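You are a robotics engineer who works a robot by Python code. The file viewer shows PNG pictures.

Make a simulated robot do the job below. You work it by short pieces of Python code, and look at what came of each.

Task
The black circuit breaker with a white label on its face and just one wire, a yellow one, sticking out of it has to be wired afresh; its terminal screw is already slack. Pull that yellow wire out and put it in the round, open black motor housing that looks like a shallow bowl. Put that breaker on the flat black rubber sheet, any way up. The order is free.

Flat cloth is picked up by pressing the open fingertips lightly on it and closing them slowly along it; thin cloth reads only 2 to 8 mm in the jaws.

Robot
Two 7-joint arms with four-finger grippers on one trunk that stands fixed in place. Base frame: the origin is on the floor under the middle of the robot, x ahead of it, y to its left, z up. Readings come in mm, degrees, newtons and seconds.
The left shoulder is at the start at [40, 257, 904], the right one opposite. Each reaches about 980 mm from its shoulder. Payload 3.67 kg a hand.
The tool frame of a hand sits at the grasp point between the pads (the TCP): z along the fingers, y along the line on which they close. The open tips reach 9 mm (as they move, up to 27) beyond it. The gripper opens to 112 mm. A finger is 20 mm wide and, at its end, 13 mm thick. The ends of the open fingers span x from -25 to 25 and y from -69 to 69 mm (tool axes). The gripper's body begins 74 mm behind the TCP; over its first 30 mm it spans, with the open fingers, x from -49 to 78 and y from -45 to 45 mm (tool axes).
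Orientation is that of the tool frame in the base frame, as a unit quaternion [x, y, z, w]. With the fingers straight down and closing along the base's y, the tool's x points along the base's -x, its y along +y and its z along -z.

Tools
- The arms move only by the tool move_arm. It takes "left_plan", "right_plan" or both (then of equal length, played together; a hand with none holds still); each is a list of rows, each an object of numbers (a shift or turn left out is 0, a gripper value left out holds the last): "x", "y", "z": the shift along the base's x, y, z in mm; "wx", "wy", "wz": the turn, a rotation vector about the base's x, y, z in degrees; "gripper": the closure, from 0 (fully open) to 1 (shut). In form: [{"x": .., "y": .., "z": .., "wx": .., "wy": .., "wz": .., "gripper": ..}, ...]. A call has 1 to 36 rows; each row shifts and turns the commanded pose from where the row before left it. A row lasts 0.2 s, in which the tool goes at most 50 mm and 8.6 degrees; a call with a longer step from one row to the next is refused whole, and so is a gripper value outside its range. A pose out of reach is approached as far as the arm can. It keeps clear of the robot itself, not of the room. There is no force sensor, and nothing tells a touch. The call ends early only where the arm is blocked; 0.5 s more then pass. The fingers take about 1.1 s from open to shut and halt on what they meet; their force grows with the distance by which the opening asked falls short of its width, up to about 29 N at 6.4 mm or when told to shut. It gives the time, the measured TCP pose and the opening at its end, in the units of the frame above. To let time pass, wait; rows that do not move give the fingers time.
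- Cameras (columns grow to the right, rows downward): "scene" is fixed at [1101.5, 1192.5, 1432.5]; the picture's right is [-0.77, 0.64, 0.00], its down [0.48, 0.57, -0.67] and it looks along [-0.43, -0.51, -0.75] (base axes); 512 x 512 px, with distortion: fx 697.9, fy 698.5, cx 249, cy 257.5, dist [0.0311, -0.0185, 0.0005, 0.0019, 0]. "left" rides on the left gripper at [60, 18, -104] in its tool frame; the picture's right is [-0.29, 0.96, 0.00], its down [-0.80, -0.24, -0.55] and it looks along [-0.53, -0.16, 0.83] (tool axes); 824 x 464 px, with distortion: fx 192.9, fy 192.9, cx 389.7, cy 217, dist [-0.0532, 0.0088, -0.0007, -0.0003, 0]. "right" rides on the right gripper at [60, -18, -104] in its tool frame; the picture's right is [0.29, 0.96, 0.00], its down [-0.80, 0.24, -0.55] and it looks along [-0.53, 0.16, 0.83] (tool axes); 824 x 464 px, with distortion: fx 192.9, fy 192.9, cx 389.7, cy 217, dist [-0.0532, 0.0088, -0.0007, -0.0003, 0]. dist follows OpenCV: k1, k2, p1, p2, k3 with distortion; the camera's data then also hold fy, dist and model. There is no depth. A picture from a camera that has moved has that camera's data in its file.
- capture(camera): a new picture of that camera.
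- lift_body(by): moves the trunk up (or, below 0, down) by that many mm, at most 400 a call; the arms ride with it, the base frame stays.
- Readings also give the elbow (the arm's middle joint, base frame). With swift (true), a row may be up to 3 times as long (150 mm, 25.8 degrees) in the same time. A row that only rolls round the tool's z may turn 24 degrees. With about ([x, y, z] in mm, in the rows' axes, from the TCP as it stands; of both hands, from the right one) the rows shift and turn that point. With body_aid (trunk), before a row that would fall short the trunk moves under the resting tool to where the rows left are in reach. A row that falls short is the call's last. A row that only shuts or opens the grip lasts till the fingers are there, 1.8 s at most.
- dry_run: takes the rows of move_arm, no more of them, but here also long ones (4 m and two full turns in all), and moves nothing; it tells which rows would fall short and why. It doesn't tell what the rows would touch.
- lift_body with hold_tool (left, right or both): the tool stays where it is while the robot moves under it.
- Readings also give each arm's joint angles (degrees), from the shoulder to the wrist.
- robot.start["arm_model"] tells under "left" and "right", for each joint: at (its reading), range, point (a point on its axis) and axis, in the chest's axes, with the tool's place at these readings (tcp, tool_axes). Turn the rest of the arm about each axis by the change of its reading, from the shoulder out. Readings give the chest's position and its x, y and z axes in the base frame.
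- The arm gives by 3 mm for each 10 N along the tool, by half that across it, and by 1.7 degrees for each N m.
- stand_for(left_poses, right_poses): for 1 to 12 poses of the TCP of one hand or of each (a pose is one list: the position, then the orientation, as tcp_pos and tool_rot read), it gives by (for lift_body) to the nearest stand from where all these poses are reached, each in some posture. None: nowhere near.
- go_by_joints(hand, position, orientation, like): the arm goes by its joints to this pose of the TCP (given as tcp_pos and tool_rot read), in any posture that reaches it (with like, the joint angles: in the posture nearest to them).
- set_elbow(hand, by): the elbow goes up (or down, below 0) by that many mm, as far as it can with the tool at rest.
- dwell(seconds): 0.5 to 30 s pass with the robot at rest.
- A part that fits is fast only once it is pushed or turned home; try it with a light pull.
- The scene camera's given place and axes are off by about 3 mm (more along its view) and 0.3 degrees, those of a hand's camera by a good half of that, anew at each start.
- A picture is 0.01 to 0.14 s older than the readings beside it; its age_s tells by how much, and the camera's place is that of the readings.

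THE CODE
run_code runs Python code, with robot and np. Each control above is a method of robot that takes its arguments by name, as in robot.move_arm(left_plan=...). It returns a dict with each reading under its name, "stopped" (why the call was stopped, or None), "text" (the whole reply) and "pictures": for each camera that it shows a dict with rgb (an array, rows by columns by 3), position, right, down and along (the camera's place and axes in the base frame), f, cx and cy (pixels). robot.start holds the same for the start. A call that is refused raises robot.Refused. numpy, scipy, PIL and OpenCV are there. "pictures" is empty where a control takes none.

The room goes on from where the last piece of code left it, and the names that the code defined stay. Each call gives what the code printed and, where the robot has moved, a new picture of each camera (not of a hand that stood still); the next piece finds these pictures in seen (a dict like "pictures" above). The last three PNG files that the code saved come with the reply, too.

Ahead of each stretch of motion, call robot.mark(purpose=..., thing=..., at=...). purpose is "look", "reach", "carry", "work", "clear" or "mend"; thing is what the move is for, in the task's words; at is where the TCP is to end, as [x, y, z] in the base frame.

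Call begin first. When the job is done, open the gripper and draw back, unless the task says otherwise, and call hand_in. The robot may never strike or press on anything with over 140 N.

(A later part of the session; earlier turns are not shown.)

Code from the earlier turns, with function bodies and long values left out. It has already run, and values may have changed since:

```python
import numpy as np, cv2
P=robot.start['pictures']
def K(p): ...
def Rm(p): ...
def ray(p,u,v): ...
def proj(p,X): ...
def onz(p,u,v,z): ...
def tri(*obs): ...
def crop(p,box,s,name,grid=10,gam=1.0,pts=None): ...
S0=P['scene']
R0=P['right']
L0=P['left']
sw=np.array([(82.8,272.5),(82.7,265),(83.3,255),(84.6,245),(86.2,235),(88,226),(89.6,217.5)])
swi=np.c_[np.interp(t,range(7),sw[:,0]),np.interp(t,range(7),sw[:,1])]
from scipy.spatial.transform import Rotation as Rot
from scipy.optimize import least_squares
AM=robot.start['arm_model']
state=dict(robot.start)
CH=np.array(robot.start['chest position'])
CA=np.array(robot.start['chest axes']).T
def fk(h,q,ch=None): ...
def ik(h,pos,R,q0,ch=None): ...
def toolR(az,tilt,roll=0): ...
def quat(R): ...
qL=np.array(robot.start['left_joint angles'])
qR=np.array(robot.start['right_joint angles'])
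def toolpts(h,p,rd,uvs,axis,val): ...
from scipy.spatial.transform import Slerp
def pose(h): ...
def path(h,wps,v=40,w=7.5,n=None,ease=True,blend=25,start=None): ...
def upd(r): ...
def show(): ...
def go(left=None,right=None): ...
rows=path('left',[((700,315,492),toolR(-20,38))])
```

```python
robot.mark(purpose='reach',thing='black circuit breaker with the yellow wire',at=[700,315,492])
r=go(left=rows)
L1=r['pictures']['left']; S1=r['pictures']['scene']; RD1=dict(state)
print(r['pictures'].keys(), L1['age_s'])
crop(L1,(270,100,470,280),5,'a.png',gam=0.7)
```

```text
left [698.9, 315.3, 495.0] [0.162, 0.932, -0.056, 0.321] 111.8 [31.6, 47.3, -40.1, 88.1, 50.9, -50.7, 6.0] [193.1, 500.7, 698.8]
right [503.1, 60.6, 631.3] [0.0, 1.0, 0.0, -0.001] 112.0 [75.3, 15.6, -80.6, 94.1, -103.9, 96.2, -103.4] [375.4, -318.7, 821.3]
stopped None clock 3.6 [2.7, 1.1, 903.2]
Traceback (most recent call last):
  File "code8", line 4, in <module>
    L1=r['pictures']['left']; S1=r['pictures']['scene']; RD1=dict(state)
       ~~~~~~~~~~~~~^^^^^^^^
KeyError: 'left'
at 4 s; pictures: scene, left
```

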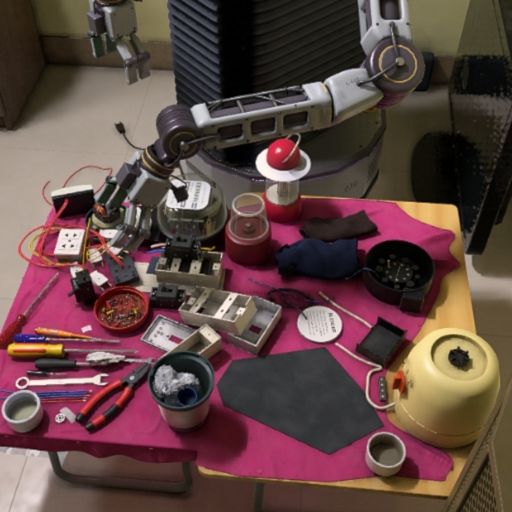

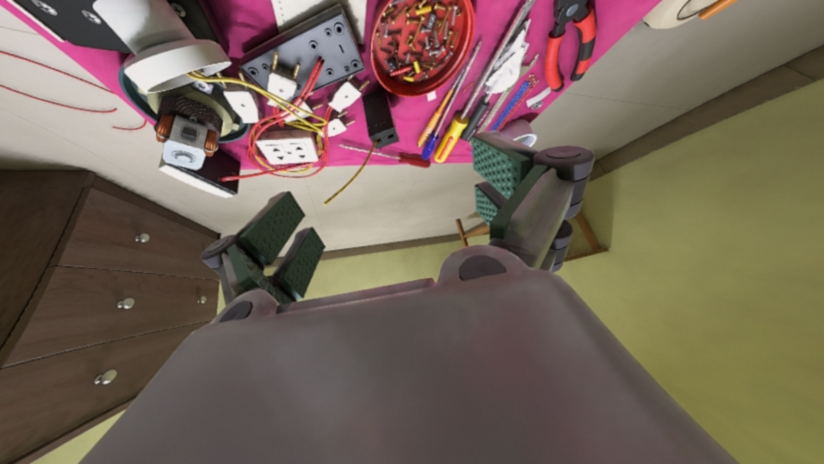

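```python
L1=seen['left']; S1=seen['scene']; RD1=dict(state)
R1=robot.capture(camera='right')['pictures']['right']
crop(L1,(310,70,430,210),7.5,'a.png',gam=0.6)
crop(L1,(352,75,412,155),13,'b.png',gam=0.45,grid=5)
crop(S1,(50,120,230,320),5,'c.png',gam=0.7)
```

```text
at 4 s; pictures: a.png, b.png, c.png
```

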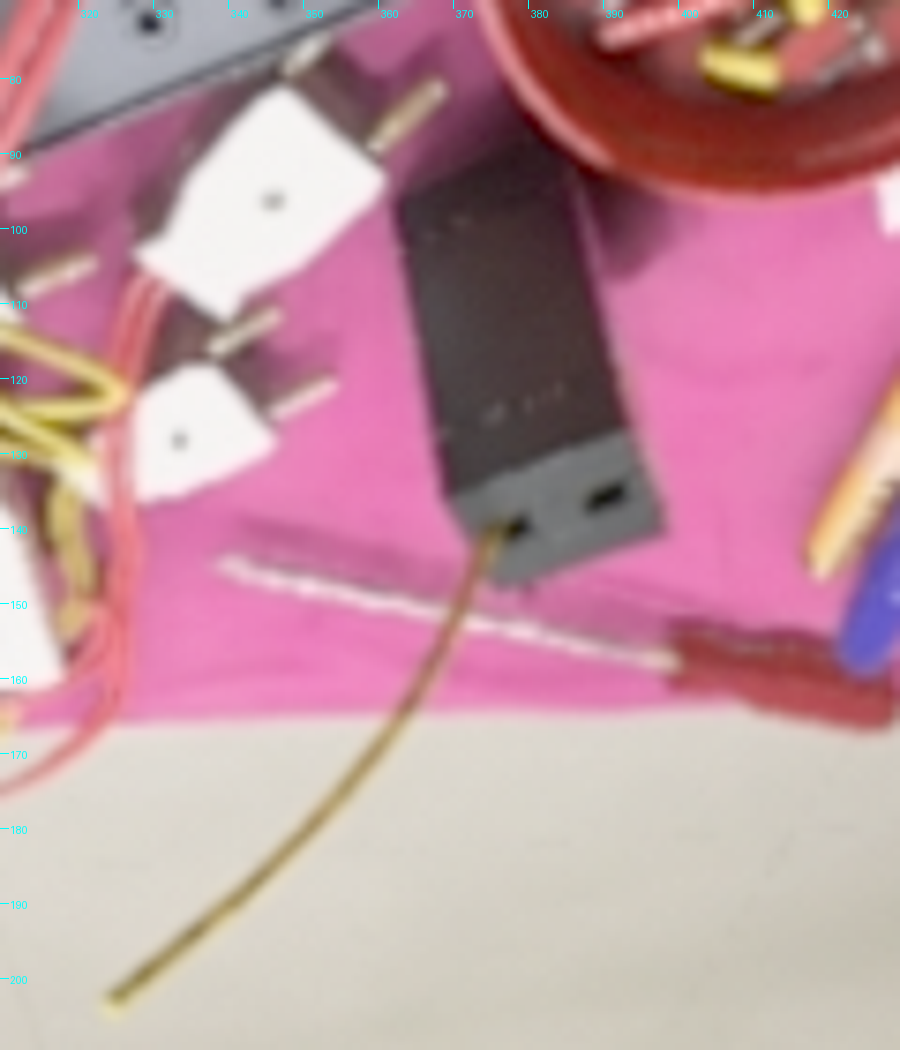

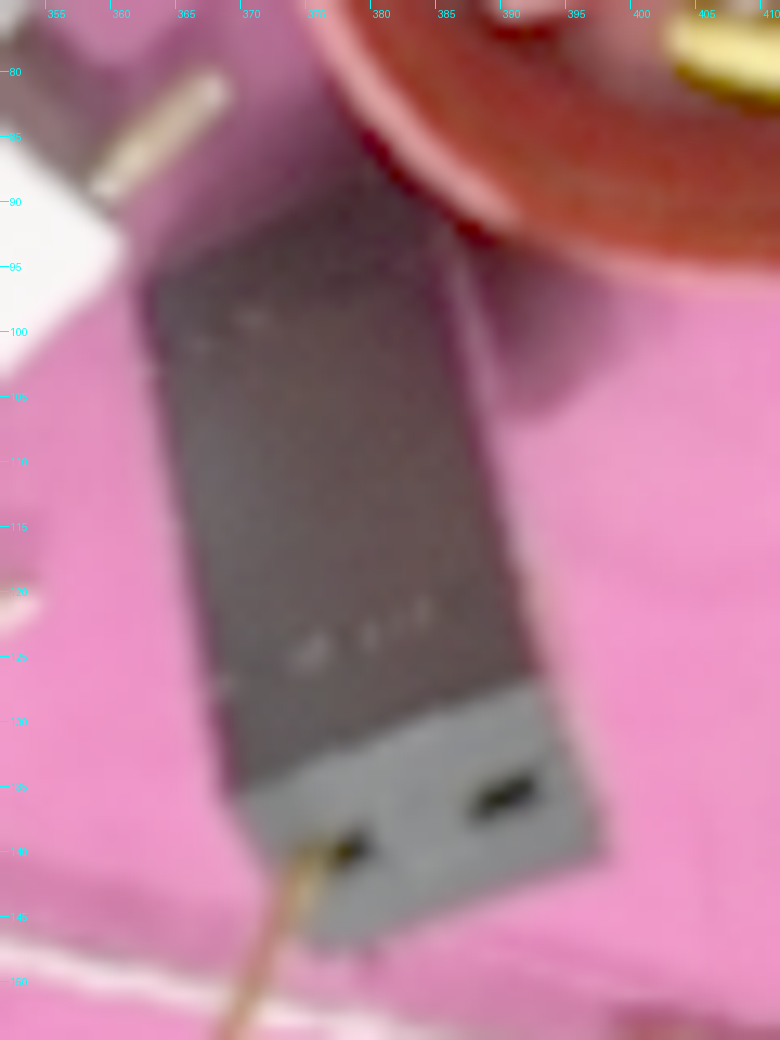

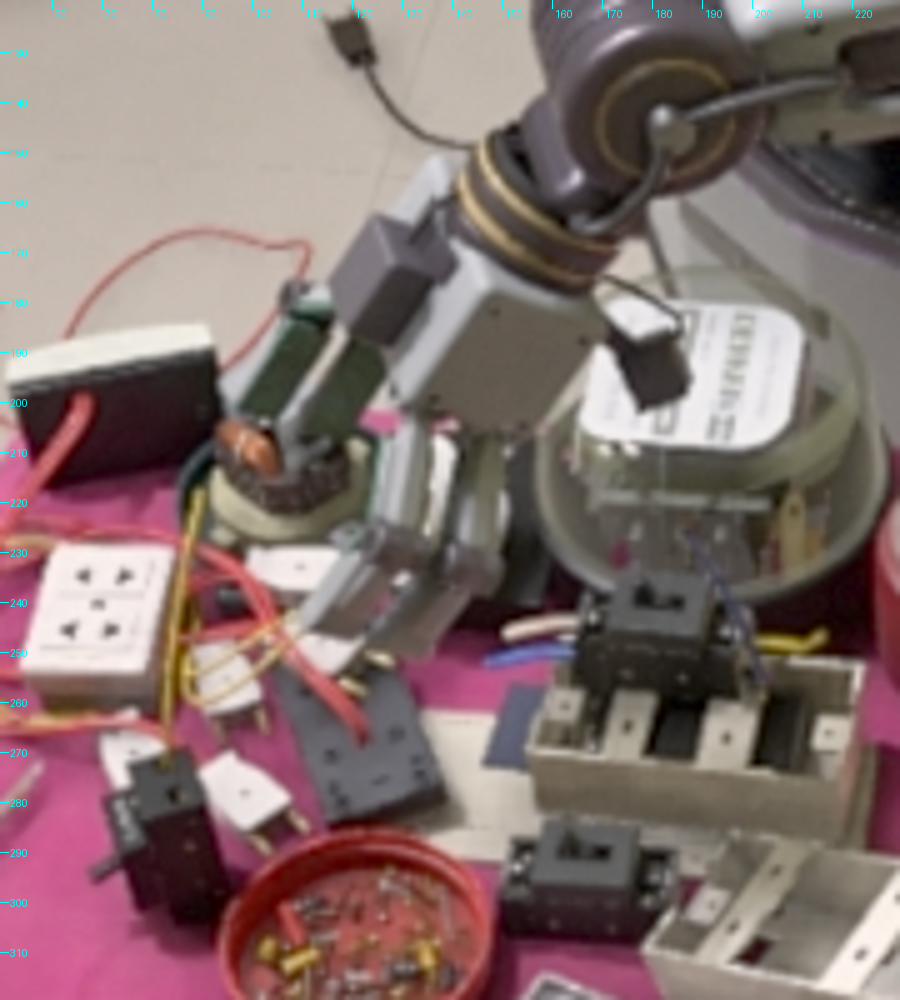

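```python
print('top corners')
for s,l in [((87,269),(369.3,135.5)),((91,280),(393.3,126.7)),((78,283.5),(398.3,140.5)),((75,272.5),(375.5,148.3))]:
    print(tri((S0,*s),(L1,*l)))
print('hole2',tri((S0,84.2,278.2),(L1,390.2,136)),tri((L0,342.3,263),(L1,390.2,136)))
print('entry',tri((S0,82.3,272.5),(L1,376.5,139.7)),tri((R0,437,260),(L1,376.5,139.7)))
print('tip',tri((S0,89.6,217.5),(L1,324.3,203.3)))
print('plug',tri((S0,98.5,278.2),(L1,346,96.3)))
print('plug2',tri((S0,76,270),(L1,333.5,128.3)))
print('sd tip',tri((S0,57.5,272.5),(L1,339,144.5)),tri((L0,324,260.5),(L1,339,144.5)))
print('paper',tri((S0,86.6,328.3),(L1,431,96)),tri((L0,365,254.5),(L1,431,96)))
for uv in [(376.5,139.7),(373.5,145),(370.5,152),(364,164),(356,175),(346,185),(336,193.5),(324.3,203.3)]:
    r=[tri((S0,*s),(L1,*uv)) for s in swi]; i=int(np.argmin([x[1][0] for x in r])); print('wire',uv,swi[i],r[i])
def backface(x):
    c=np.array([x[0],x[1],0]);a=np.radians(x[2]);n=np.array([np.cos(a),np.sin(a),0]);w=np.array([-n[1],n[0],0]);W,D,z0,z1=x[3:7]
    f=lambda i,j,z:c+n*i*D/2+w*j*W/2+[0,0,z]
    return f
def res(x):
    f=backface(x)
    o=[(L1,f(-1,-1,x[6]),(369.3,135.5),2),(L1,f(-1,1,x[6]),(393.3,126.7),2),(L1,f(1,1,x[6]),(398.3,140.5),2),(L1,f(1,-1,x[6]),(375.5,148.3),2),(L1,f(-1,-1,x[5]),(362.3,96.3),2),
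       (S0,f(-1,-1,x[6]),(87,269),1),(S0,f(-1,1,x[6]),(91,280),1),(S0,f(1,1,x[6]),(78,283.5),1),(S0,f(1,-1,x[6]),(75,272.5),1),(S0,f(1,1,x[5]),(83.5,304.5),1)]
    return np.concatenate([(proj(p,X)[0]-uv+(x[7:9] if p is S0 else 0))*k for p,X,uv,k in o]+[x[7:9]/2])
s=least_squares(res,[779,286,-20,32,25,300,365,0,0]);print(s.x,s.fun)
```

```text
top corners
(array([762.1, 272.4, 362.7]), [0.8, 0.8])
(array([771.1, 302.4, 362.5]), [0.9, 0.9])
(array([795.8, 294.6, 363.1]), [0.6, 0.6])
(array([785.6, 264.6, 363.2]), [1.4, 1.4])
hole2 (array([779.6, 291.7, 364.6]), [0.6, 0.6]) (array([758.1, 300.7, 386.3]), [0.2, 0.2])
entry (array([774.2, 274.5, 362.8]), [0.8, 0.8]) (array([772.8, 275.2, 366.4]), [1.1, 1.1])
tip (array([716.4, 237. , 453.9]), [1.1, 1.1])
plug (array([739.2, 262.2, 306.8]), [0.7, 0.7])
plug2 (array([763.8, 212.1, 307.2]), [0.8, 0.8])
sd tip (array([796.4, 189.8, 303.6]), [0.9, 0.9]) (array([653.9, 319.4, 475.6]), [1.1, 1.1])
paper (array([823.6, 349.9, 296.2]), [1.4, 1.4]) (array([809.9, 350.1, 312.2]), [0.1, 0.1])
wire (376.5, 139.7) [ 82.8 271. ] (array([772.2, 275. , 365.5]), [0.1, 0.1])
wire (373.5, 145) [ 82.7 266.5] (array([768.7, 271.5, 373.7]), [0.1, 0.1])
wire (370.5, 152) [ 83.  260.5] (array([763.8, 268.4, 385.6]), [0.0, 0.0])
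wire (364, 164) [ 83.9 250. ] (array([754.2, 262.8, 405. ]), [0.1, 0.1])
wire (356, 175) [ 85.3 240.5] (array([744.3, 257. , 421.2]), [0.1, 0.1])
wire (346, 185) [ 86.8 231.8] (array([734.3, 250.2, 434.1]), [0.1, 0.1])
wire (336, 193.5) [ 88.3 224.3] (array([725.1, 244. , 444.5]), [0.0, 0.0])
wire (324.3, 203.3) [ 89.6 217.5] (array([716.4, 237. , 453.9]), [1.1, 1.1])
[778.  283.2 -18.   31.4  25.8 295.4 364.2   0.    0.9] [-0.4 -0.3  0.4  0.3 -0.3  0.3  0.7 -0.5 -0.3  0.2  0.2 -0.3 -0.2 -0.2 -0.   0.  -0.5 -0.1  0.6  0.4  0.   0.4]
at 4 s; pictures: none, as the robot has not moved
```

```python
crop(L1,(170,30,370,190),5,'a.png',gam=0.8)
print('yellow loop apex',tri((S0,86.5,257),(L1,326,122)), tri((S0,86.5,257),(R0,427,241)))
def curve(pa,A,pb,B):
    B=np.array(B,float);t=np.linspace(0,len(B)-1,150);Bi=np.c_[np.interp(t,range(len(B)),B[:,0]),np.interp(t,range(len(B)),B[:,1])]
    out=[]
    for uv in A:
        r=[tri((pb,*s),(pa,*uv)) for s in Bi]; i=int(np.argmin([x[1][0] for x in r])); print(uv,Bi[i],r[i]); out.append(r[i][0])
    return np.array(out)
red=curve(L1,[(321,59),(313,80),(300,99),(283,113),(265,124)],S0,[(122,268),(118,261),(110,254),(104,245),(98,235),(88,229),(70,225)])
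WIRE=np.array([(774,275,364),(768.7,271.5,373.7),(763.8,268.4,385.6),(754.2,262.8,405),(744.3,257,421.2),(734.3,250.2,434.1),(725.1,244,444.5),(716.4,237,453.9)])
s_=np.r_[0,np.cumsum(np.linalg.norm(np.diff(WIRE,axis=0),axis=1))];print(s_)
co=[np.polyfit(s_,WIRE[:,k],2) for k in range(3)]
Wp=lambda s:np.array([np.polyval(c,s) for c in co]).T
print(Wp(s_)-WIRE)
print(proj(R1,Wp(np.array([0,30,60,90,114]))))
crop(R1,(415,235,495,335),9,'b.png',gam=0.8,pts=proj(R1,Wp(np.array([0,30,60,90,114]))))
```

```text
yellow loop apex (array([735.9, 223.6, 332. ]), [4.7, 4.7]) (array([738.1, 231.9, 345.5]), [3.1, 3.1])
(321, 59) [121.8 267.7] (array([688.3, 275.8, 314.3]), [0.1, 0.1])
(313, 80) [116.  259.3] (array([690.3, 260. , 329.2]), [0.2, 0.2])
(300, 99) [108.2 251.3] (array([692.5, 234.6, 333.7]), [0.1, 0.1])
(283, 113) [102.7 242.8] (array([689.1, 207.5, 335.9]), [0.1, 0.1])
(265, 124) [ 97.3 234.6] (array([684.2, 177.1, 333.7]), [0.2, 0.2])
[  0.   11.6  24.8  47.2  67.   84.7  99.9 114.5]
[[-0.4 -0.7 -0.6]
 [ 0.6  0.5  0.5]
 [ 0.2  0.6  0.5]
 [-0.2  0.1  0.1]
 [-0.3 -0.5 -0.4]
 [ 0.1 -0.2 -0.2]
 [ 0.3 -0.2  0. ]
 [-0.1  0.3  0.2]]
[[436.6 259.1]
 [438.2 263.2]
 [439.5 266.2]
 [440.2 268. ]
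 [440.4 268.3]]
at 4 s; pictures: a.png, b.png
```

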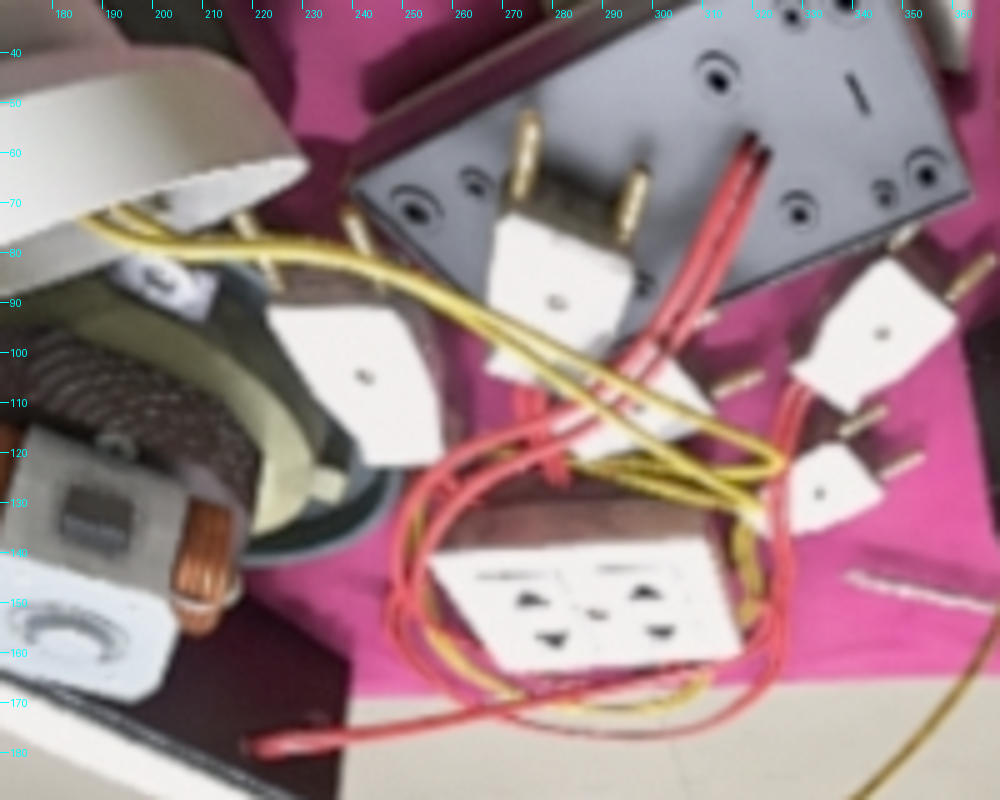

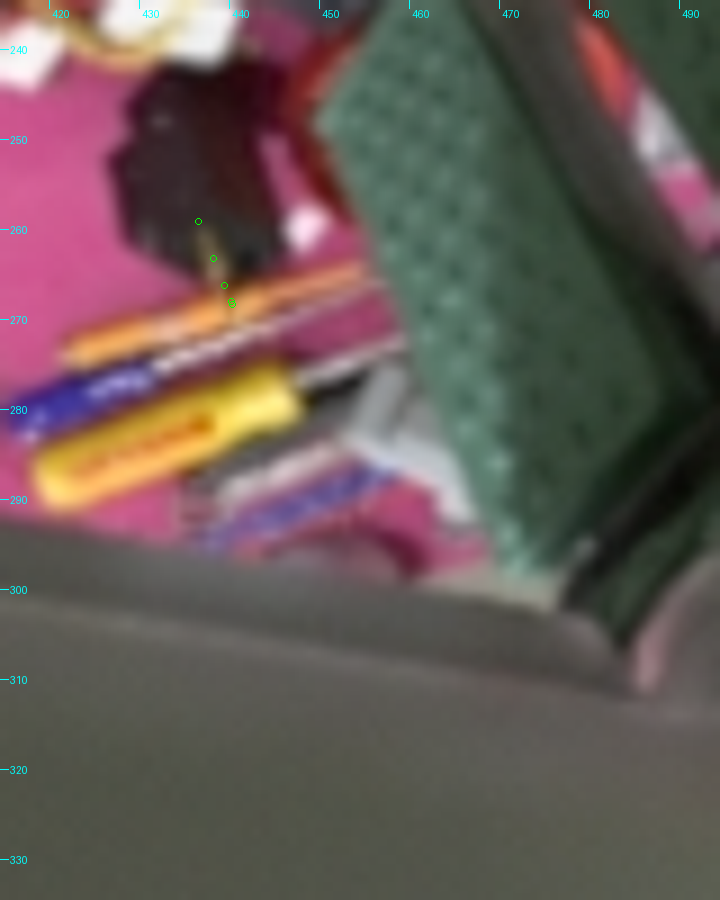

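```python
qL=np.array(state['left_joint angles'])
def unit(v): v=np.array(v,float); return v/np.linalg.norm(v)
def wiregrasp(az,tilt,s0,xz=(-10,12)):
    z=toolR(az,tilt)[:,2]; t=unit(Wp(s0+5)-Wp(s0-5))
    y=unit(np.cross(t,z)); x=np.cross(y,z); R=np.c_[x,y,z]
    return Wp(s0)-R@np.array([xz[0],0,xz[1]]),R
blue=np.array([582,375,451.])
for az in (-15,-25,-35,-45):
  for tilt in (45,55,65):
    p,R=wiregrasp(az,tilt,55)
    wt=(Wp(np.array([-10,55,114]))-p)@R
    q,e1,e2=ik('left',p,R,qL)
    b=(blue-p)@R
    corner=np.array([p+R@np.array([x,y,z]) for x in (-49,78) for y in (-45,45) for z in (-74,-104)])
    print(az,tilt,'wire',wt.round(0).tolist(),'q',q.round(0),round(e1,1),'blue',b.round(0),'low',corner[np.argmin(corner[:,2])].round(0))
```

```text
-15 45 wire [[22.0, -9.0, 68.0], [-10.0, -0.0, 12.0], [-42.0, -7.0, -37.0]] q [ 40.  40. -59.  73.  40. -31. -34.] 0.0 blue [ 105.  -53. -152.] low [645. 339. 411.]
-15 55 wire [[30.0, -9.0, 63.0], [-10.0, -0.0, 12.0], [-46.0, -8.0, -34.0]] q [ 32.  39. -53.  74.  27. -21. -16.] 0.0 blue [  92.   -8. -168.] low [638. 323. 384.]
-15 65 wire [[37.0, -9.0, 56.0], [-10.0, 0.0, 12.0], [-50.0, -8.0, -30.0]] q [ 22.  33. -38.  72.  18. -11. -14.] 0.0 blue [  67.   25. -179.] low [640. 309. 360.]
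-25 45 wire [[27.0, -9.0, 65.0], [-10.0, 0.0, 12.0], [-47.0, -7.0, -33.0]] q [ 40.  40. -56.  69.  60. -30. -60.] 0.0 blue [  82.  -75. -158.] low [659. 355. 411.]
-25 55 wire [[34.0, -9.0, 60.0], [-10.0, 0.0, 12.0], [-51.0, -8.0, -29.0]] q [ 46.  44. -73.  69.  61. -10. -41.] 0.0 blue [  71.  -37. -175.] low [652. 342. 384.]
-25 65 wire [[41.0, -9.0, 52.0], [-10.0, 0.0, 12.0], [-55.0, -8.0, -25.0]] q [ 40.  43. -68.  67.  31.   2. -10.] 0.0 blue [  49.   -6. -187.] low [652. 331. 360.]
-35 45 wire [[31.0, -8.0, 62.0], [-10.0, -0.0, 12.0], [-52.0, -7.0, -28.0]] q [ 36.  35. -44.  64.  73. -37. -87.] 0.0 blue [  57.  -94. -160.] low [674. 367. 409.]
-35 55 wire [[38.0, -9.0, 56.0], [-10.0, 0.0, 12.0], [-56.0, -7.0, -24.0]] q [ 28.  31. -32.  63.  81. -32. -96.] 0.0 blue [  47.  -62. -177.] low [667. 358. 384.]
-35 65 wire [[44.0, -9.0, 48.0], [-10.0, -0.0, 12.0], [-59.0, -8.0, -19.0]] q [  22.   22.  -15.   60.   88.  -35. -114.] 0.0 blue [  26.  -35. -189.] low [667. 348. 361.]
-45 45 wire [[35.0, -8.0, 58.0], [-10.0, 0.0, 12.0], [-56.0, -7.0, -23.0]] q [  36.   30.  -35.   56.   79.  -47. -105.] 0.0 blue [  33. -111. -157.] low [689. 377. 408.]
-45 55 wire [[41.0, -9.0, 52.0], [-10.0, 0.0, 12.0], [-60.0, -7.0, -18.0]] q [  31.   26.  -23.   54.   85.  -46. -114.] 0.0 blue [  22.  -85. -174.] low [683. 370. 383.]
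-45 65 wire [[47.0, -9.0, 44.0], [-10.0, -0.0, 12.0], [-63.0, -7.0, -13.0]] q [ 56.  40. -92.  50.   6.  30.  21.] 0.0 blue [   2.  -60. -186.] low [683. 361. 361.]
at 4 s; pictures: none, as the robot has not moved
```

```python
def boxes(op):
    tip=9+18*np.sqrt(max(0,1-((op-10)/102)**2)) if op>10 else 27
    B=[]
    for sg in (-1,1):
        a,b=sorted([sg*op/2,sg*(op/2+13)]); B.append(((-25,25),(a,b),(tip-48,tip)))
        a,b=sorted([sg*min(op/2,20),sg*max(op/2+20,45)]); B.append(((-27,27),(a,b),(-74,tip-42)))
    B+= [((-49,45),(-45,45),(-155,-74)),((45,95),(-5,45),(-140,-74)),((-45,45),(-45,45),(-270,-155))]
    return np.array(B,float)
def clear(p,R,op,pts):
    q=(np.atleast_2d(pts)-p)@R;B=boxes(op)
    d=np.maximum(np.maximum(B[None,:,:,0]-q[:,None,:],q[:,None,:]-B[None,:,:,1]),0)
    return np.linalg.norm(d,axis=2).min()
def sim(h,rows,sets,op=None,start=None):
    p,R=pose(h) if start is None else start; op=state[h+'_gripper_width'] if op is None else op; tgt=op
    for r in rows:
        p=p+[r['x'],r['y'],r['z']];R=Rot.from_rotvec([r['wx'],r['wy'],r['wz']],degrees=True).as_matrix()@R
        if 'gripper' in r: tgt=112*(1-r['gripper'])
        op+=np.clip(tgt-op,-18,18)
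        print(p.round(0),round(op),{k:round(clear(p,R,op,v)) for k,v in sets.items()})
pg,Rg=wiregrasp(-38,55,55,(-15,16))
pre=pg+Rg@np.array([-22,0,-50])
print(pg,pre,Rg)
f=backface(s.x); BR=np.array([f(i,j,z) for i in (-1,0,1) for j in (-1,0,1) for z in (296,330,364)])
sets={'wire':Wp(np.linspace(0,114,40)),'blue':blue,'brk':BR}
rows=path('left',[(pre,Rg,0.62)])
sim('left',rows,sets)
rows2=path('left',[(pg,Rg,0.62)],start=(pre,Rg),v=20)
sim('left',rows2,sets,op=42,start=(pre,Rg))
print(robot.dry_run(left_plan=rows+rows2)['text'])
```

```text
[741.7 280.7 412. ] [706.7 288.1 453.2] [[ 0.1  0.8  0.6]
 [ 0.8  0.3 -0.5]
 [-0.6  0.6 -0.6]]
[699. 314. 494.] 94 {'wire': 39, 'blue': 43, 'brk': 130}
[700. 312. 490.] 76 {'wire': 35, 'blue': 37, 'brk': 121}
[701. 309. 486.] 58 {'wire': 31, 'blue': 30, 'brk': 112}
[702. 306. 481.] 43 {'wire': 29, 'blue': 27, 'brk': 104}
[702. 303. 476.] 43 {'wire': 23, 'blue': 30, 'brk': 99}
[703. 300. 472.] 43 {'wire': 19, 'blue': 36, 'brk': 94}
[704. 297. 467.] 43 {'wire': 18, 'blue': 44, 'brk': 88}
[705. 294. 463.] 43 {'wire': 17, 'blue': 38, 'brk': 83}
[706. 291. 458.] 43 {'wire': 18, 'blue': 31, 'brk': 77}
[706. 289. 455.] 43 {'wire': 19, 'blue': 27, 'brk': 73}
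[707. 288. 453.] 43 {'wire': 20, 'blue': 27, 'brk': 71}
[710. 287. 449.] 43 {'wire': 20, 'blue': 26, 'brk': 66}
[718. 286. 439.] 43 {'wire': 19, 'blue': 25, 'brk': 53}
[730. 283. 426.] 43 {'wire': 20, 'blue': 24, 'brk': 36}
[738. 281. 416.] 43 {'wire': 21, 'blue': 24, 'brk': 24}
[742. 281. 412.] 43 {'wire': 21, 'blue': 24, 'brk': 19}
every row is in reach
at 4 s; pictures: scene
```

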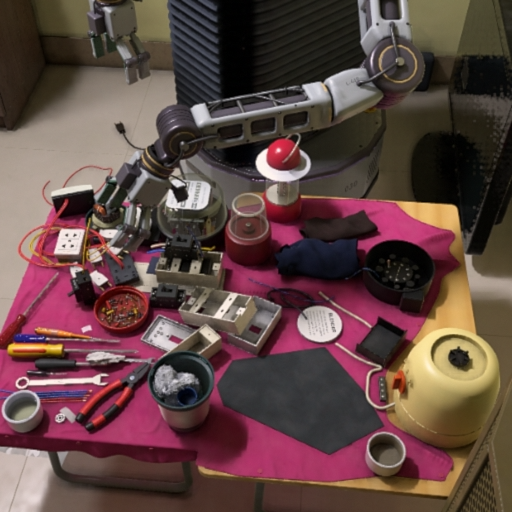

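```python
print(proj(R0,blue))
bw=curve(R0,[(519,201),(526,213),(531,224),(534.5,236)],L0,[(337,200),(341,203),(339,210),(336.5,217),(333.3,228)])
crop(R1,(480,170,600,280),7,'a.png',gam=0.8,pts=proj(R1,blue))
```

```text
[[533.2 234.3]]
(519, 201) [337. 200.] (array([553.2, 375.2, 367.2]), [0.0, 0.0])
(526, 213) [339.5 208.2] (array([564.9, 383.8, 395.2]), [0.1, 0.1])
(531, 224) [336.1 218.3] (array([572.4, 379. , 427.8]), [0.1, 0.1])
(534.5, 236) [333.3 228. ] (array([581.6, 374.7, 455.4]), [0.8, 0.8])
at 4 s; pictures: a.png
```

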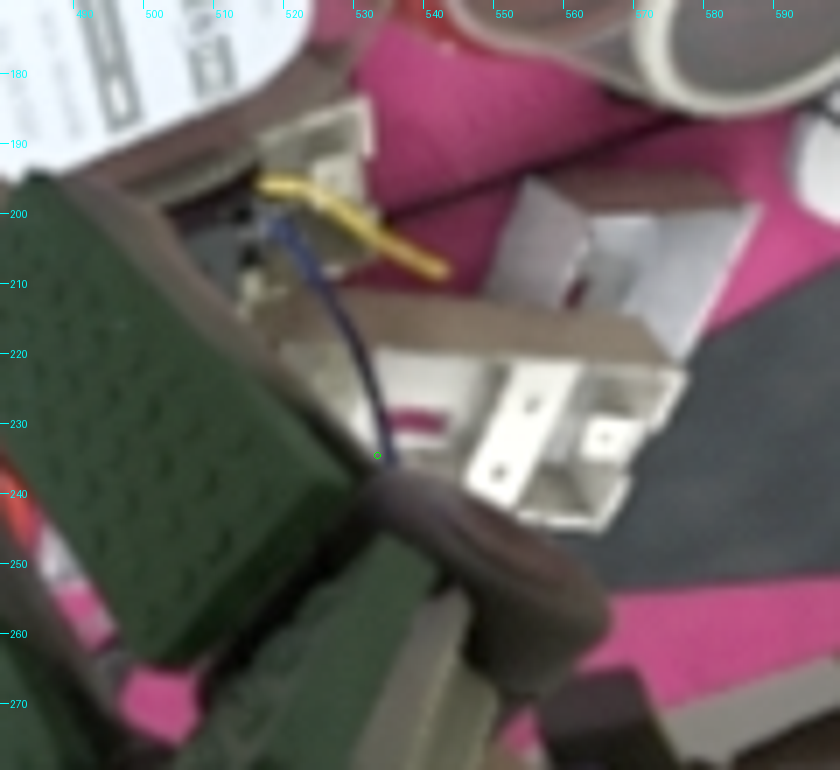

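```python
blue=np.array([582,375,457.]); sets['blue']=blue
robot.mark(purpose='reach',thing='yellow wire',at=pg.round().tolist())
r=go(left=rows)
```

```text
left [706.9, 289.1, 451.8] [0.593, 0.659, 0.03, 0.462] 41.8 [31.2, 47.6, -47.5, 77.0, 92.8, -26.8, -90.3] [189.4, 501.3, 699.4]
right [503.1, 60.6, 631.4] [0.0, 1.0, 0.0, -0.001] 112.0 [75.3, 15.6, -80.5, 94.1, -103.9, 96.3, -103.4] [375.4, -318.7, 821.3]
stopped None clock 6.2 [2.7, 1.2, 903.0]
at 6 s; pictures: scene, left
```

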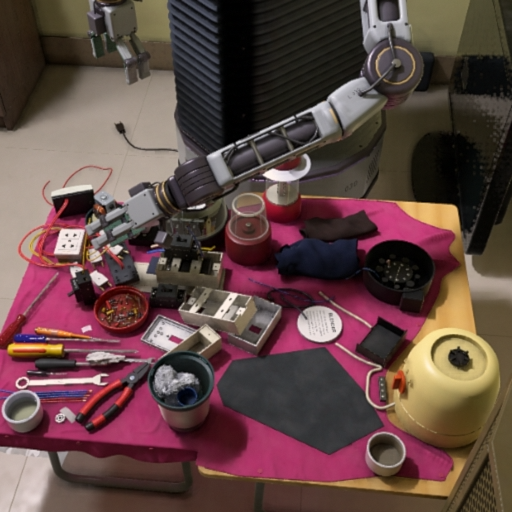

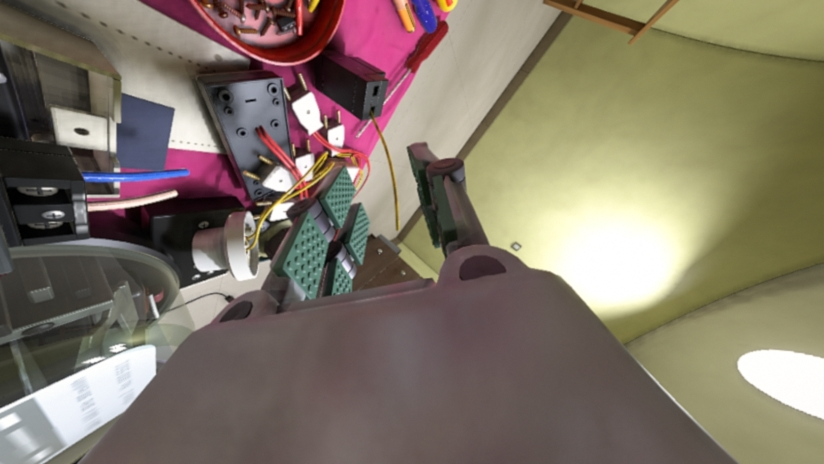

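```python
L2=seen['left'];S2=seen['scene'];RD2=dict(state)
p,R=pose('left')
pad=[p+R@np.array([x,y,z]) for x in (-25,-5,5,25) for y in (-21,21) for z in (26,)]
crop(L2,(300,40,470,260),5,'a.png',gam=0.7,pts=np.r_[proj(L2,Wp(np.linspace(0,114,8))),proj(L2,pad)])
crop(L2,(345,65,400,135),14,'b.png',gam=0.55,grid=5)
crop(S2,(50,180,230,320),5.5,'c.png',gam=0.7)
```

```text
at 6 s; pictures: a.png, b.png, c.png
```

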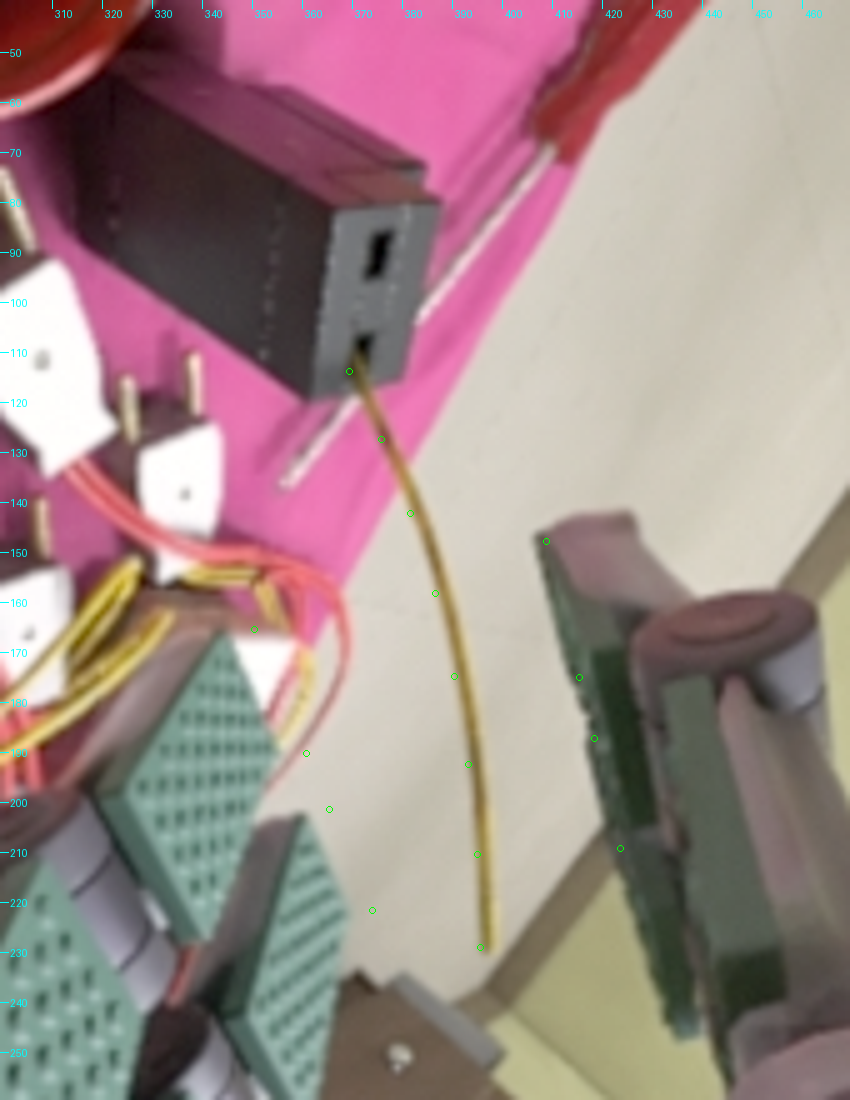

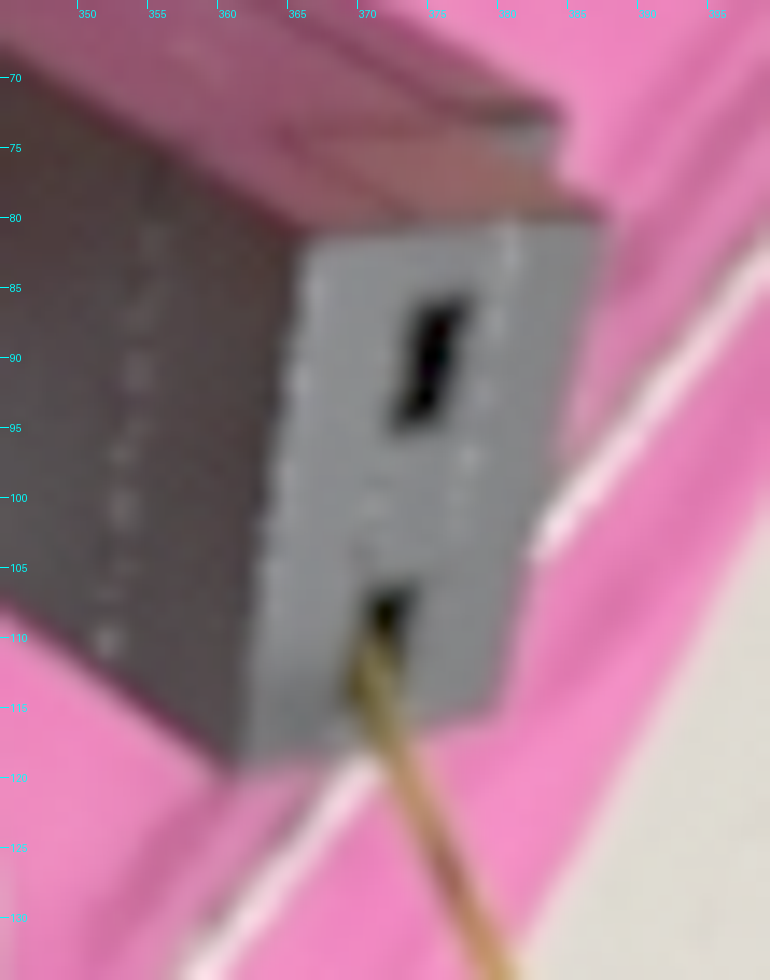

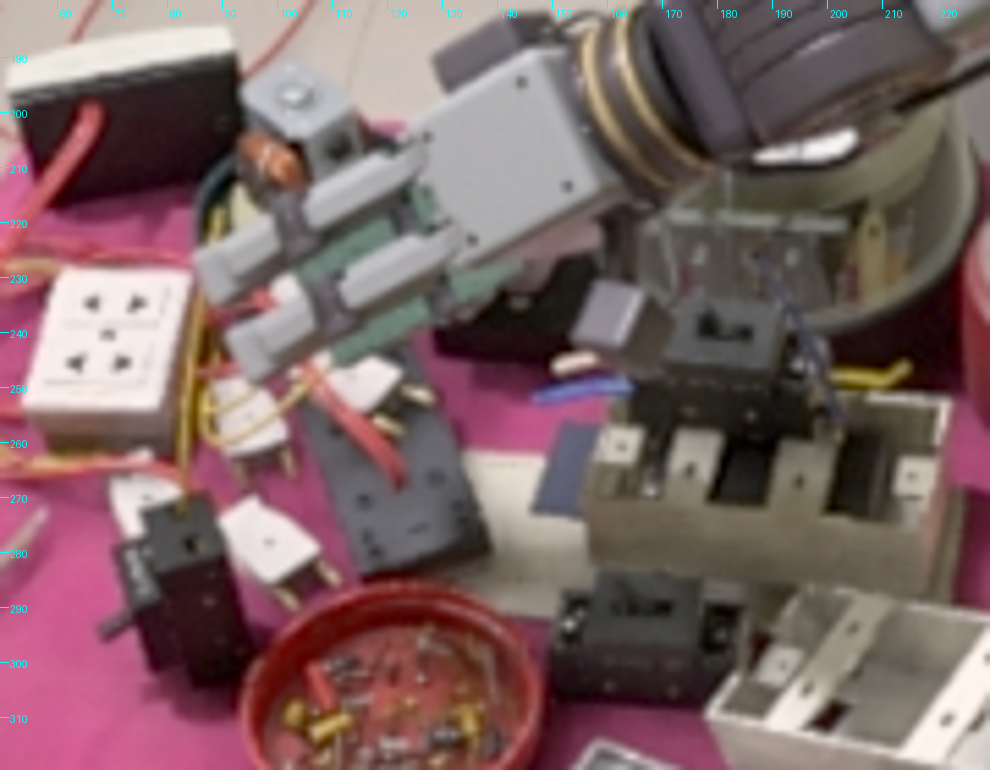

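```python
crop(L2,(310,130,450,270),7,'a.png',gam=0.7)
for y in (-21,-23,-25): print(y,toolpts('left',L2,RD2,[(344,165.5),(355.5,190),(360.5,202.5),(369,222),(323,197.5),(341,228)],1,y))
print(toolpts('left',L2,RD2,[(406.5,146.5)],0,25),toolpts('left',L2,RD2,[(344,165.5)],0,25),toolpts('left',L2,RD2,[(369,222)],0,-25))
print(toolpts('left',L1,RD1,[(472,137),(288,193)],0,25))
w2=curve(L2,[(370.7,113),(376.5,127),(383,142),(388.3,158),(392.3,175),(395,192),(396.5,210),(397,229.5)],S0,sw)
print((w2-pg)@Rg)
print(tri((L2,397,229.5),(L1,324.3,203.3)),tri((L2,397,229.5),(L1,324.3,203.3),(S0,89.6,217.5)))
print(tri((L2,375.2,90.5),(L1,390.2,136)),tri((L2,375.2,90.5),(L1,390.2,136),(S0,84.2,278.2)))
```

```text
-21 [[ 29.6 -21.   12.6]
 [ 11.  -21.   14.3]
 [  1.3 -21.   13.5]
 [-16.3 -21.   13.5]
 [ 30.4 -21.  -31.8]
 [ 12.2 -21.  -30.6]]
-23 [[ 28.  -23.   18.7]
 [  8.5 -23.   20.5]
 [ -1.7 -23.   19.6]
 [-20.2 -23.   19.6]
 [ 28.9 -23.  -28. ]
 [  9.8 -23.  -26.7]]
-25 [[ 26.5 -25.   24.8]
 [  6.  -25.   26.7]
 [ -4.7 -25.   25.7]
 [-24.1 -25.   25.7]
 [ 27.4 -25.  -24.2]
 [  7.3 -25.  -22.9]]
[[25.  19.7 30.8]] [[ 25.  -27.   30.8]] [[-25.  -25.4  27.1]]
[[ 25.   57.5  15.2]
 [ 25.  -64.   12.5]]
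(370.7, 113) [ 82.8 271.6] (array([773.2, 276.6, 365.8]), [0.0, 0.0])
(376.5, 127) [ 82.7 264.5] (array([767.7, 271.7, 379. ]), [0.0, 0.0])
(383, 142) [ 83.2 256.9] (array([761.2, 267.7, 393.9]), [0.0, 0.0])
(388.3, 158) [ 84.1 249.2] (array([753.8, 263.4, 407.9]), [0.1, 0.1])
(392.3, 175) [ 85.2 241.2] (array([745.4, 258.3, 421.2]), [0.0, 0.0])
(395, 192) [ 86.5 233.7] (array([736.9, 252.8, 432.8]), [0.1, 0.1])
(396.5, 210) [ 88.1 225.7] (array([727.3, 246.6, 444.1]), [0.1, 0.1])
(397, 229.5) [ 89.6 217.5] (array([716.9, 239.1, 455. ]), [0.5, 0.5])
[[ 27.   -4.5  48.9]
 [ 14.8  -2.4  40.2]
 [  2.2   0.2  29.5]
 [-10.2   1.6  18.9]
 [-23.    1.5   8.4]
 [-35.2   0.2  -1. ]
 [-47.9  -2.2 -10.5]
 [-61.5  -5.9 -19.7]]
(array([717.8, 234.8, 454.1]), [0.5, 0.5]) (array([716.6, 237.5, 454.5]), [0.7, 1.2, 1.2])
(array([789.3, 287.1, 355.7]), [0.0, 0.0]) (array([780.1, 292.7, 364.7]), [1.7, 1.5, 0.5])
at 6 s; pictures: a.png
```

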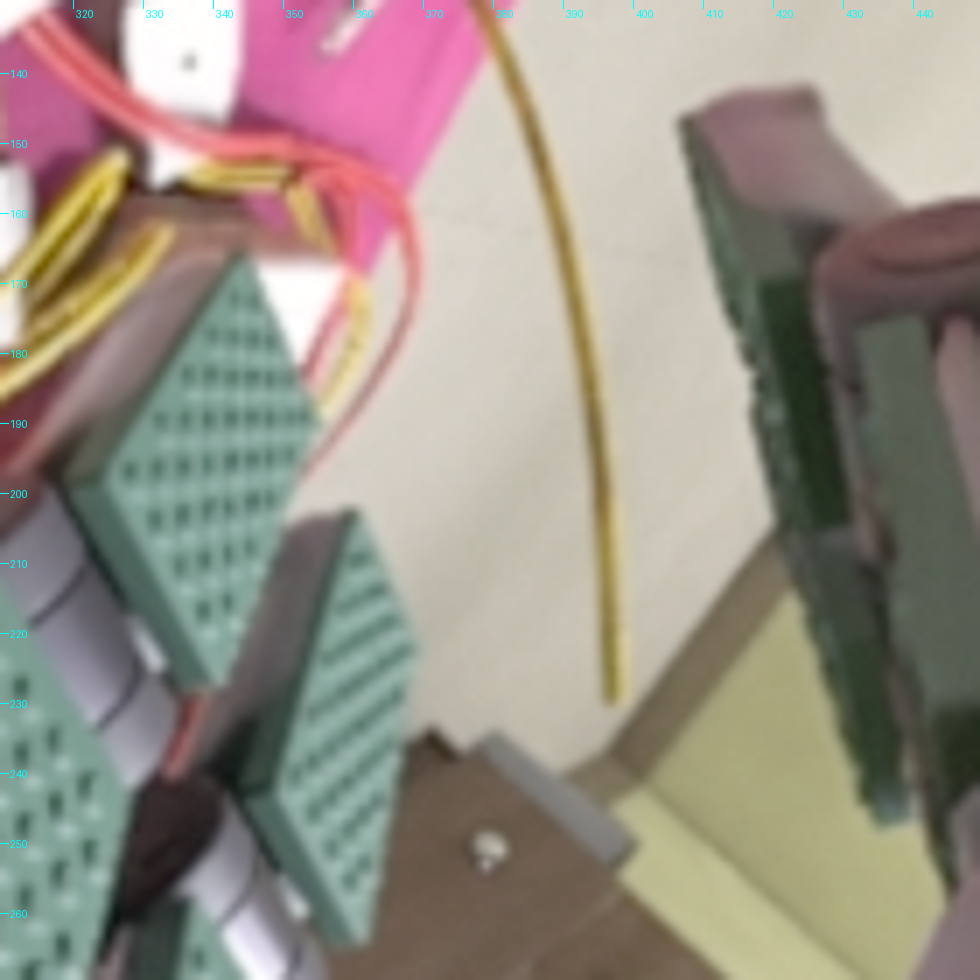

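```python
pg2=pg+Rg@np.array([0,3.5,1.0])
robot.mark(purpose='reach',thing='yellow wire',at=pg2.round().tolist())
rows=path('left',[(pg2,Rg,0.75)],v=20)
sim('left',rows,sets)
r=go(left=rows)
L3=robot.capture(camera='left')['pictures']['left'];RD3=dict(state)
crop(L3,(290,0,470,260),4,'a.png',gam=0.7,pts=proj(L3,w2))
```

```text
[711. 288. 448.] 28 {'wire': 14, 'blue': 21, 'brk': 64}
[720. 286. 439.] 28 {'wire': 11, 'blue': 22, 'brk': 51}
[732. 284. 426.] 28 {'wire': 11, 'blue': 23, 'brk': 34}
[741. 282. 417.] 28 {'wire': 10, 'blue': 24, 'brk': 21}
[745. 281. 413.] 28 {'wire': 10, 'blue': 24, 'brk': 16}
left [745.5, 281.3, 413.9] [0.59, 0.663, 0.029, 0.46] 28.1 [34.6, 37.3, -45.7, 61.7, 96.3, -29.4, -101.3] [226.4, 451.5, 674.3]
right [503.1, 60.6, 631.4] [0.0, 1.0, 0.0, -0.001] 112.0 [75.3, 15.6, -80.5, 94.1, -103.9, 96.3, -103.4] [375.4, -318.7, 821.3]
stopped None clock 7.8 [2.8, 1.0, 903.0]
at 8 s; pictures: scene, left, a.png
```

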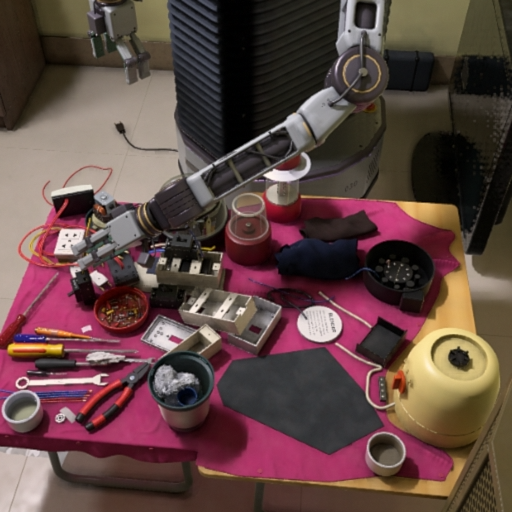

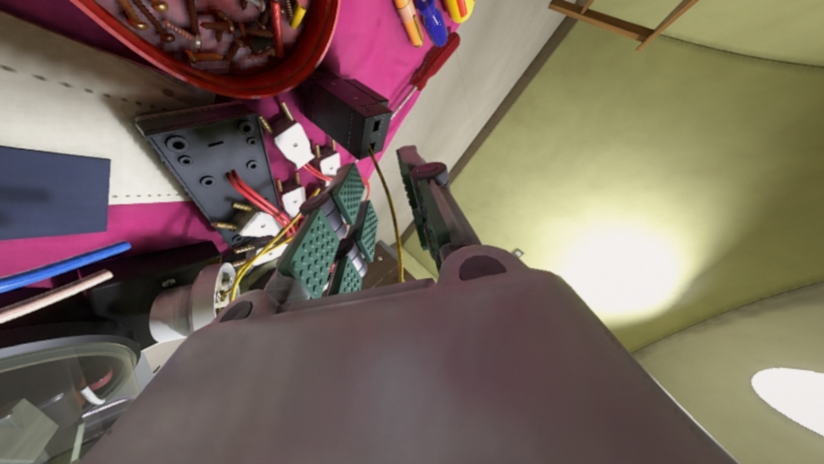

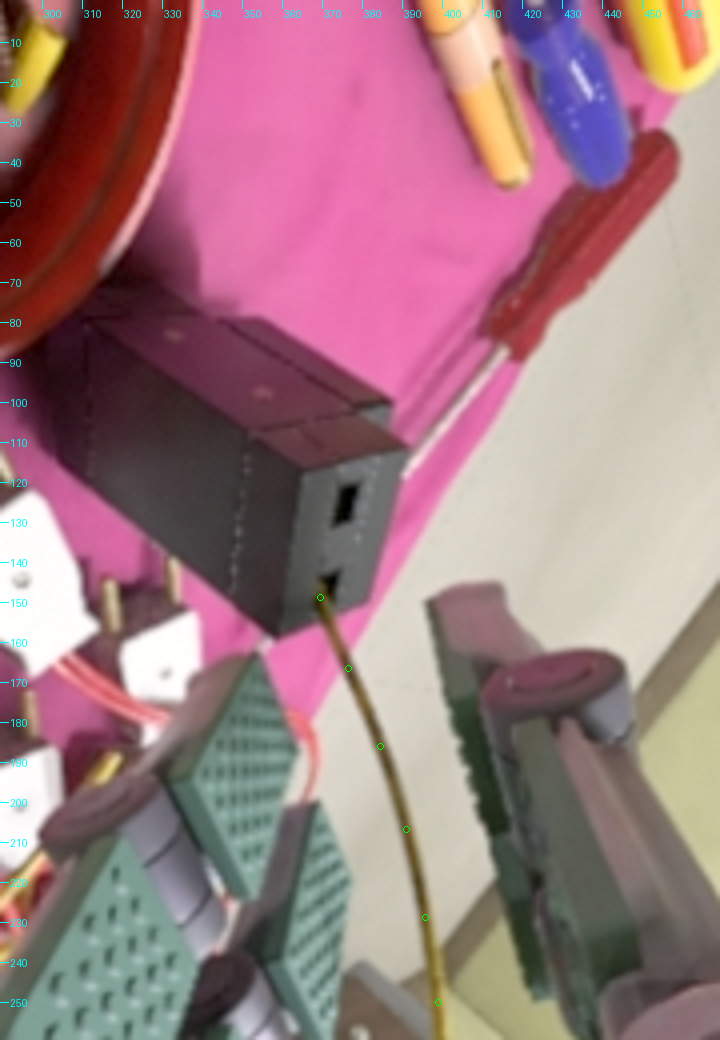

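```python
r=go(left=[{'gripper':1.0}])
L4=robot.capture(camera='left')['pictures']['left'];RD4=dict(state)
crop(L4,(290,40,470,290),4,'a.png',gam=0.7,pts=proj(L4,w2))
```

```text
left [744.2, 281.6, 413.8] [0.592, 0.662, 0.031, 0.458] 3.2 [34.5, 37.4, -45.7, 61.9, 96.2, -29.2, -101.4] [225.3, 448.9, 675.5]
right [503.2, 60.6, 631.3] [0.0, 1.0, 0.0, -0.001] 112.0 [75.3, 15.6, -80.5, 94.1, -103.9, 96.3, -103.4] [375.4, -318.7, 821.3]
stopped None clock 8.6 [2.9, 1.0, 903.0]
at 9 s; pictures: scene, left, a.png
```

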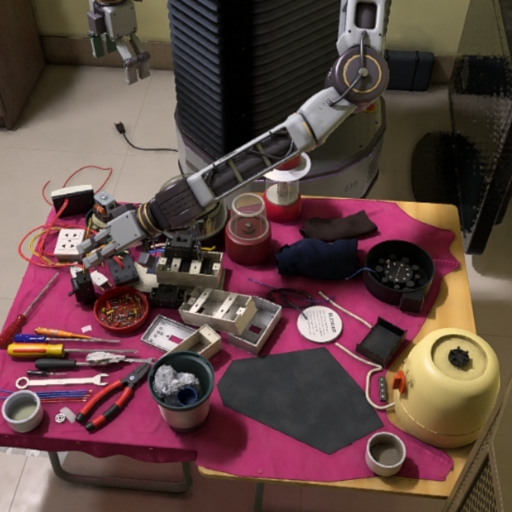

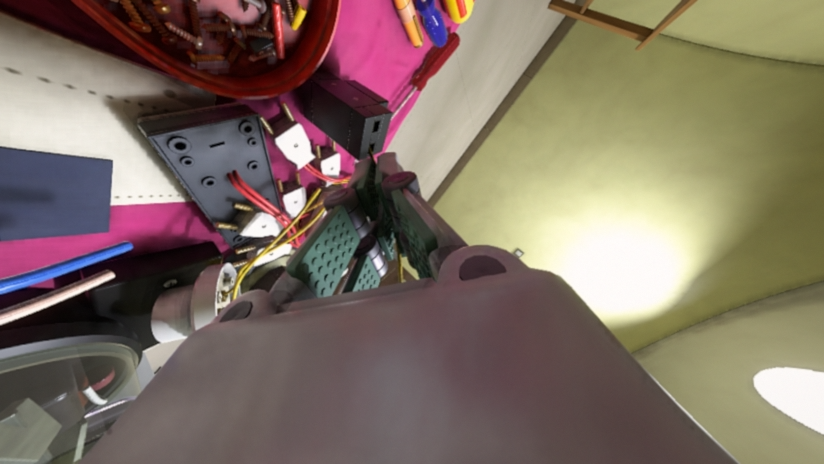

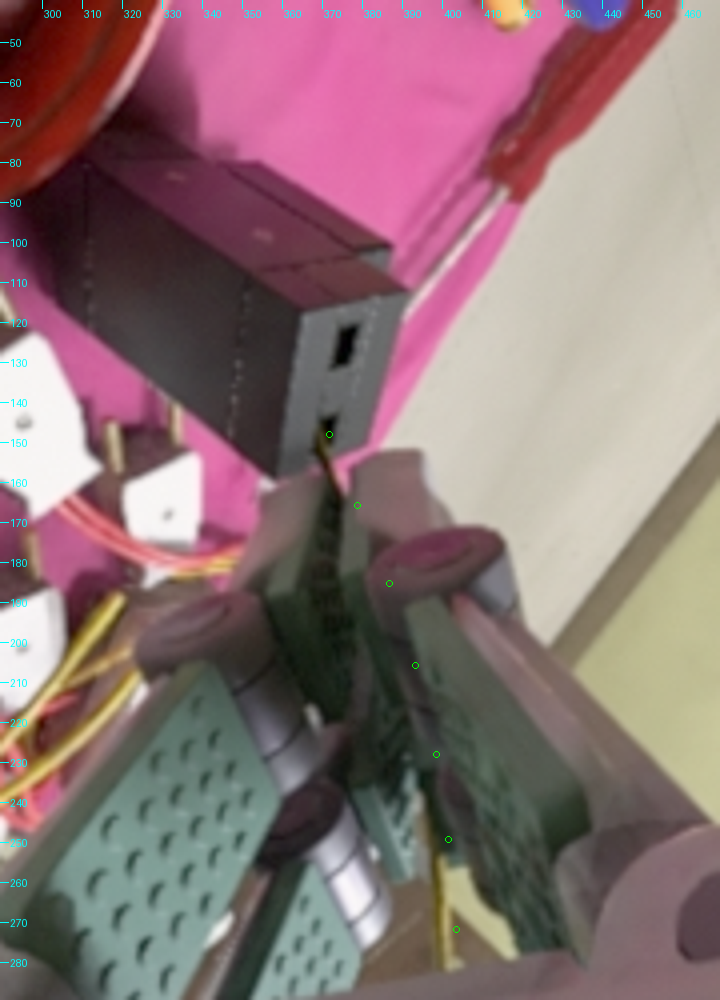

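```python
d=unit([-0.84*0.27,-0.54*0.27,1])
p,R=pose('left')
robot.mark(purpose='work',thing='yellow wire',at=(p+d*14).round().tolist())
r=go(left=[dict(zip('xyz',(d*k).tolist())) for k in (2,3,3,3,3)])
L5=robot.capture(camera='left')['pictures']['left'];RD5=dict(state)
S5=robot.capture(camera='scene')['pictures']['scene']
crop(L5,(290,40,430,190),6,'a.png',gam=0.6)
crop(S5,(50,215,150,325),8,'b.png',gam=0.7)
```

```text
left [742.3, 280.5, 426.3] [0.592, 0.662, 0.031, 0.458] 3.2 [34.6, 39.2, -46.5, 65.1, 94.2, -29.0, -97.4] [220.2, 460.1, 677.4]
right [503.1, 60.6, 631.3] [0.0, 1.0, 0.0, -0.001] 112.0 [75.3, 15.6, -80.5, 94.1, -103.9, 96.3, -103.4] [375.4, -318.7, 821.3]
stopped None clock 10.0 [2.8, 1.0, 903.0]
at 10 s; pictures: scene, left, a.png, b.png
```

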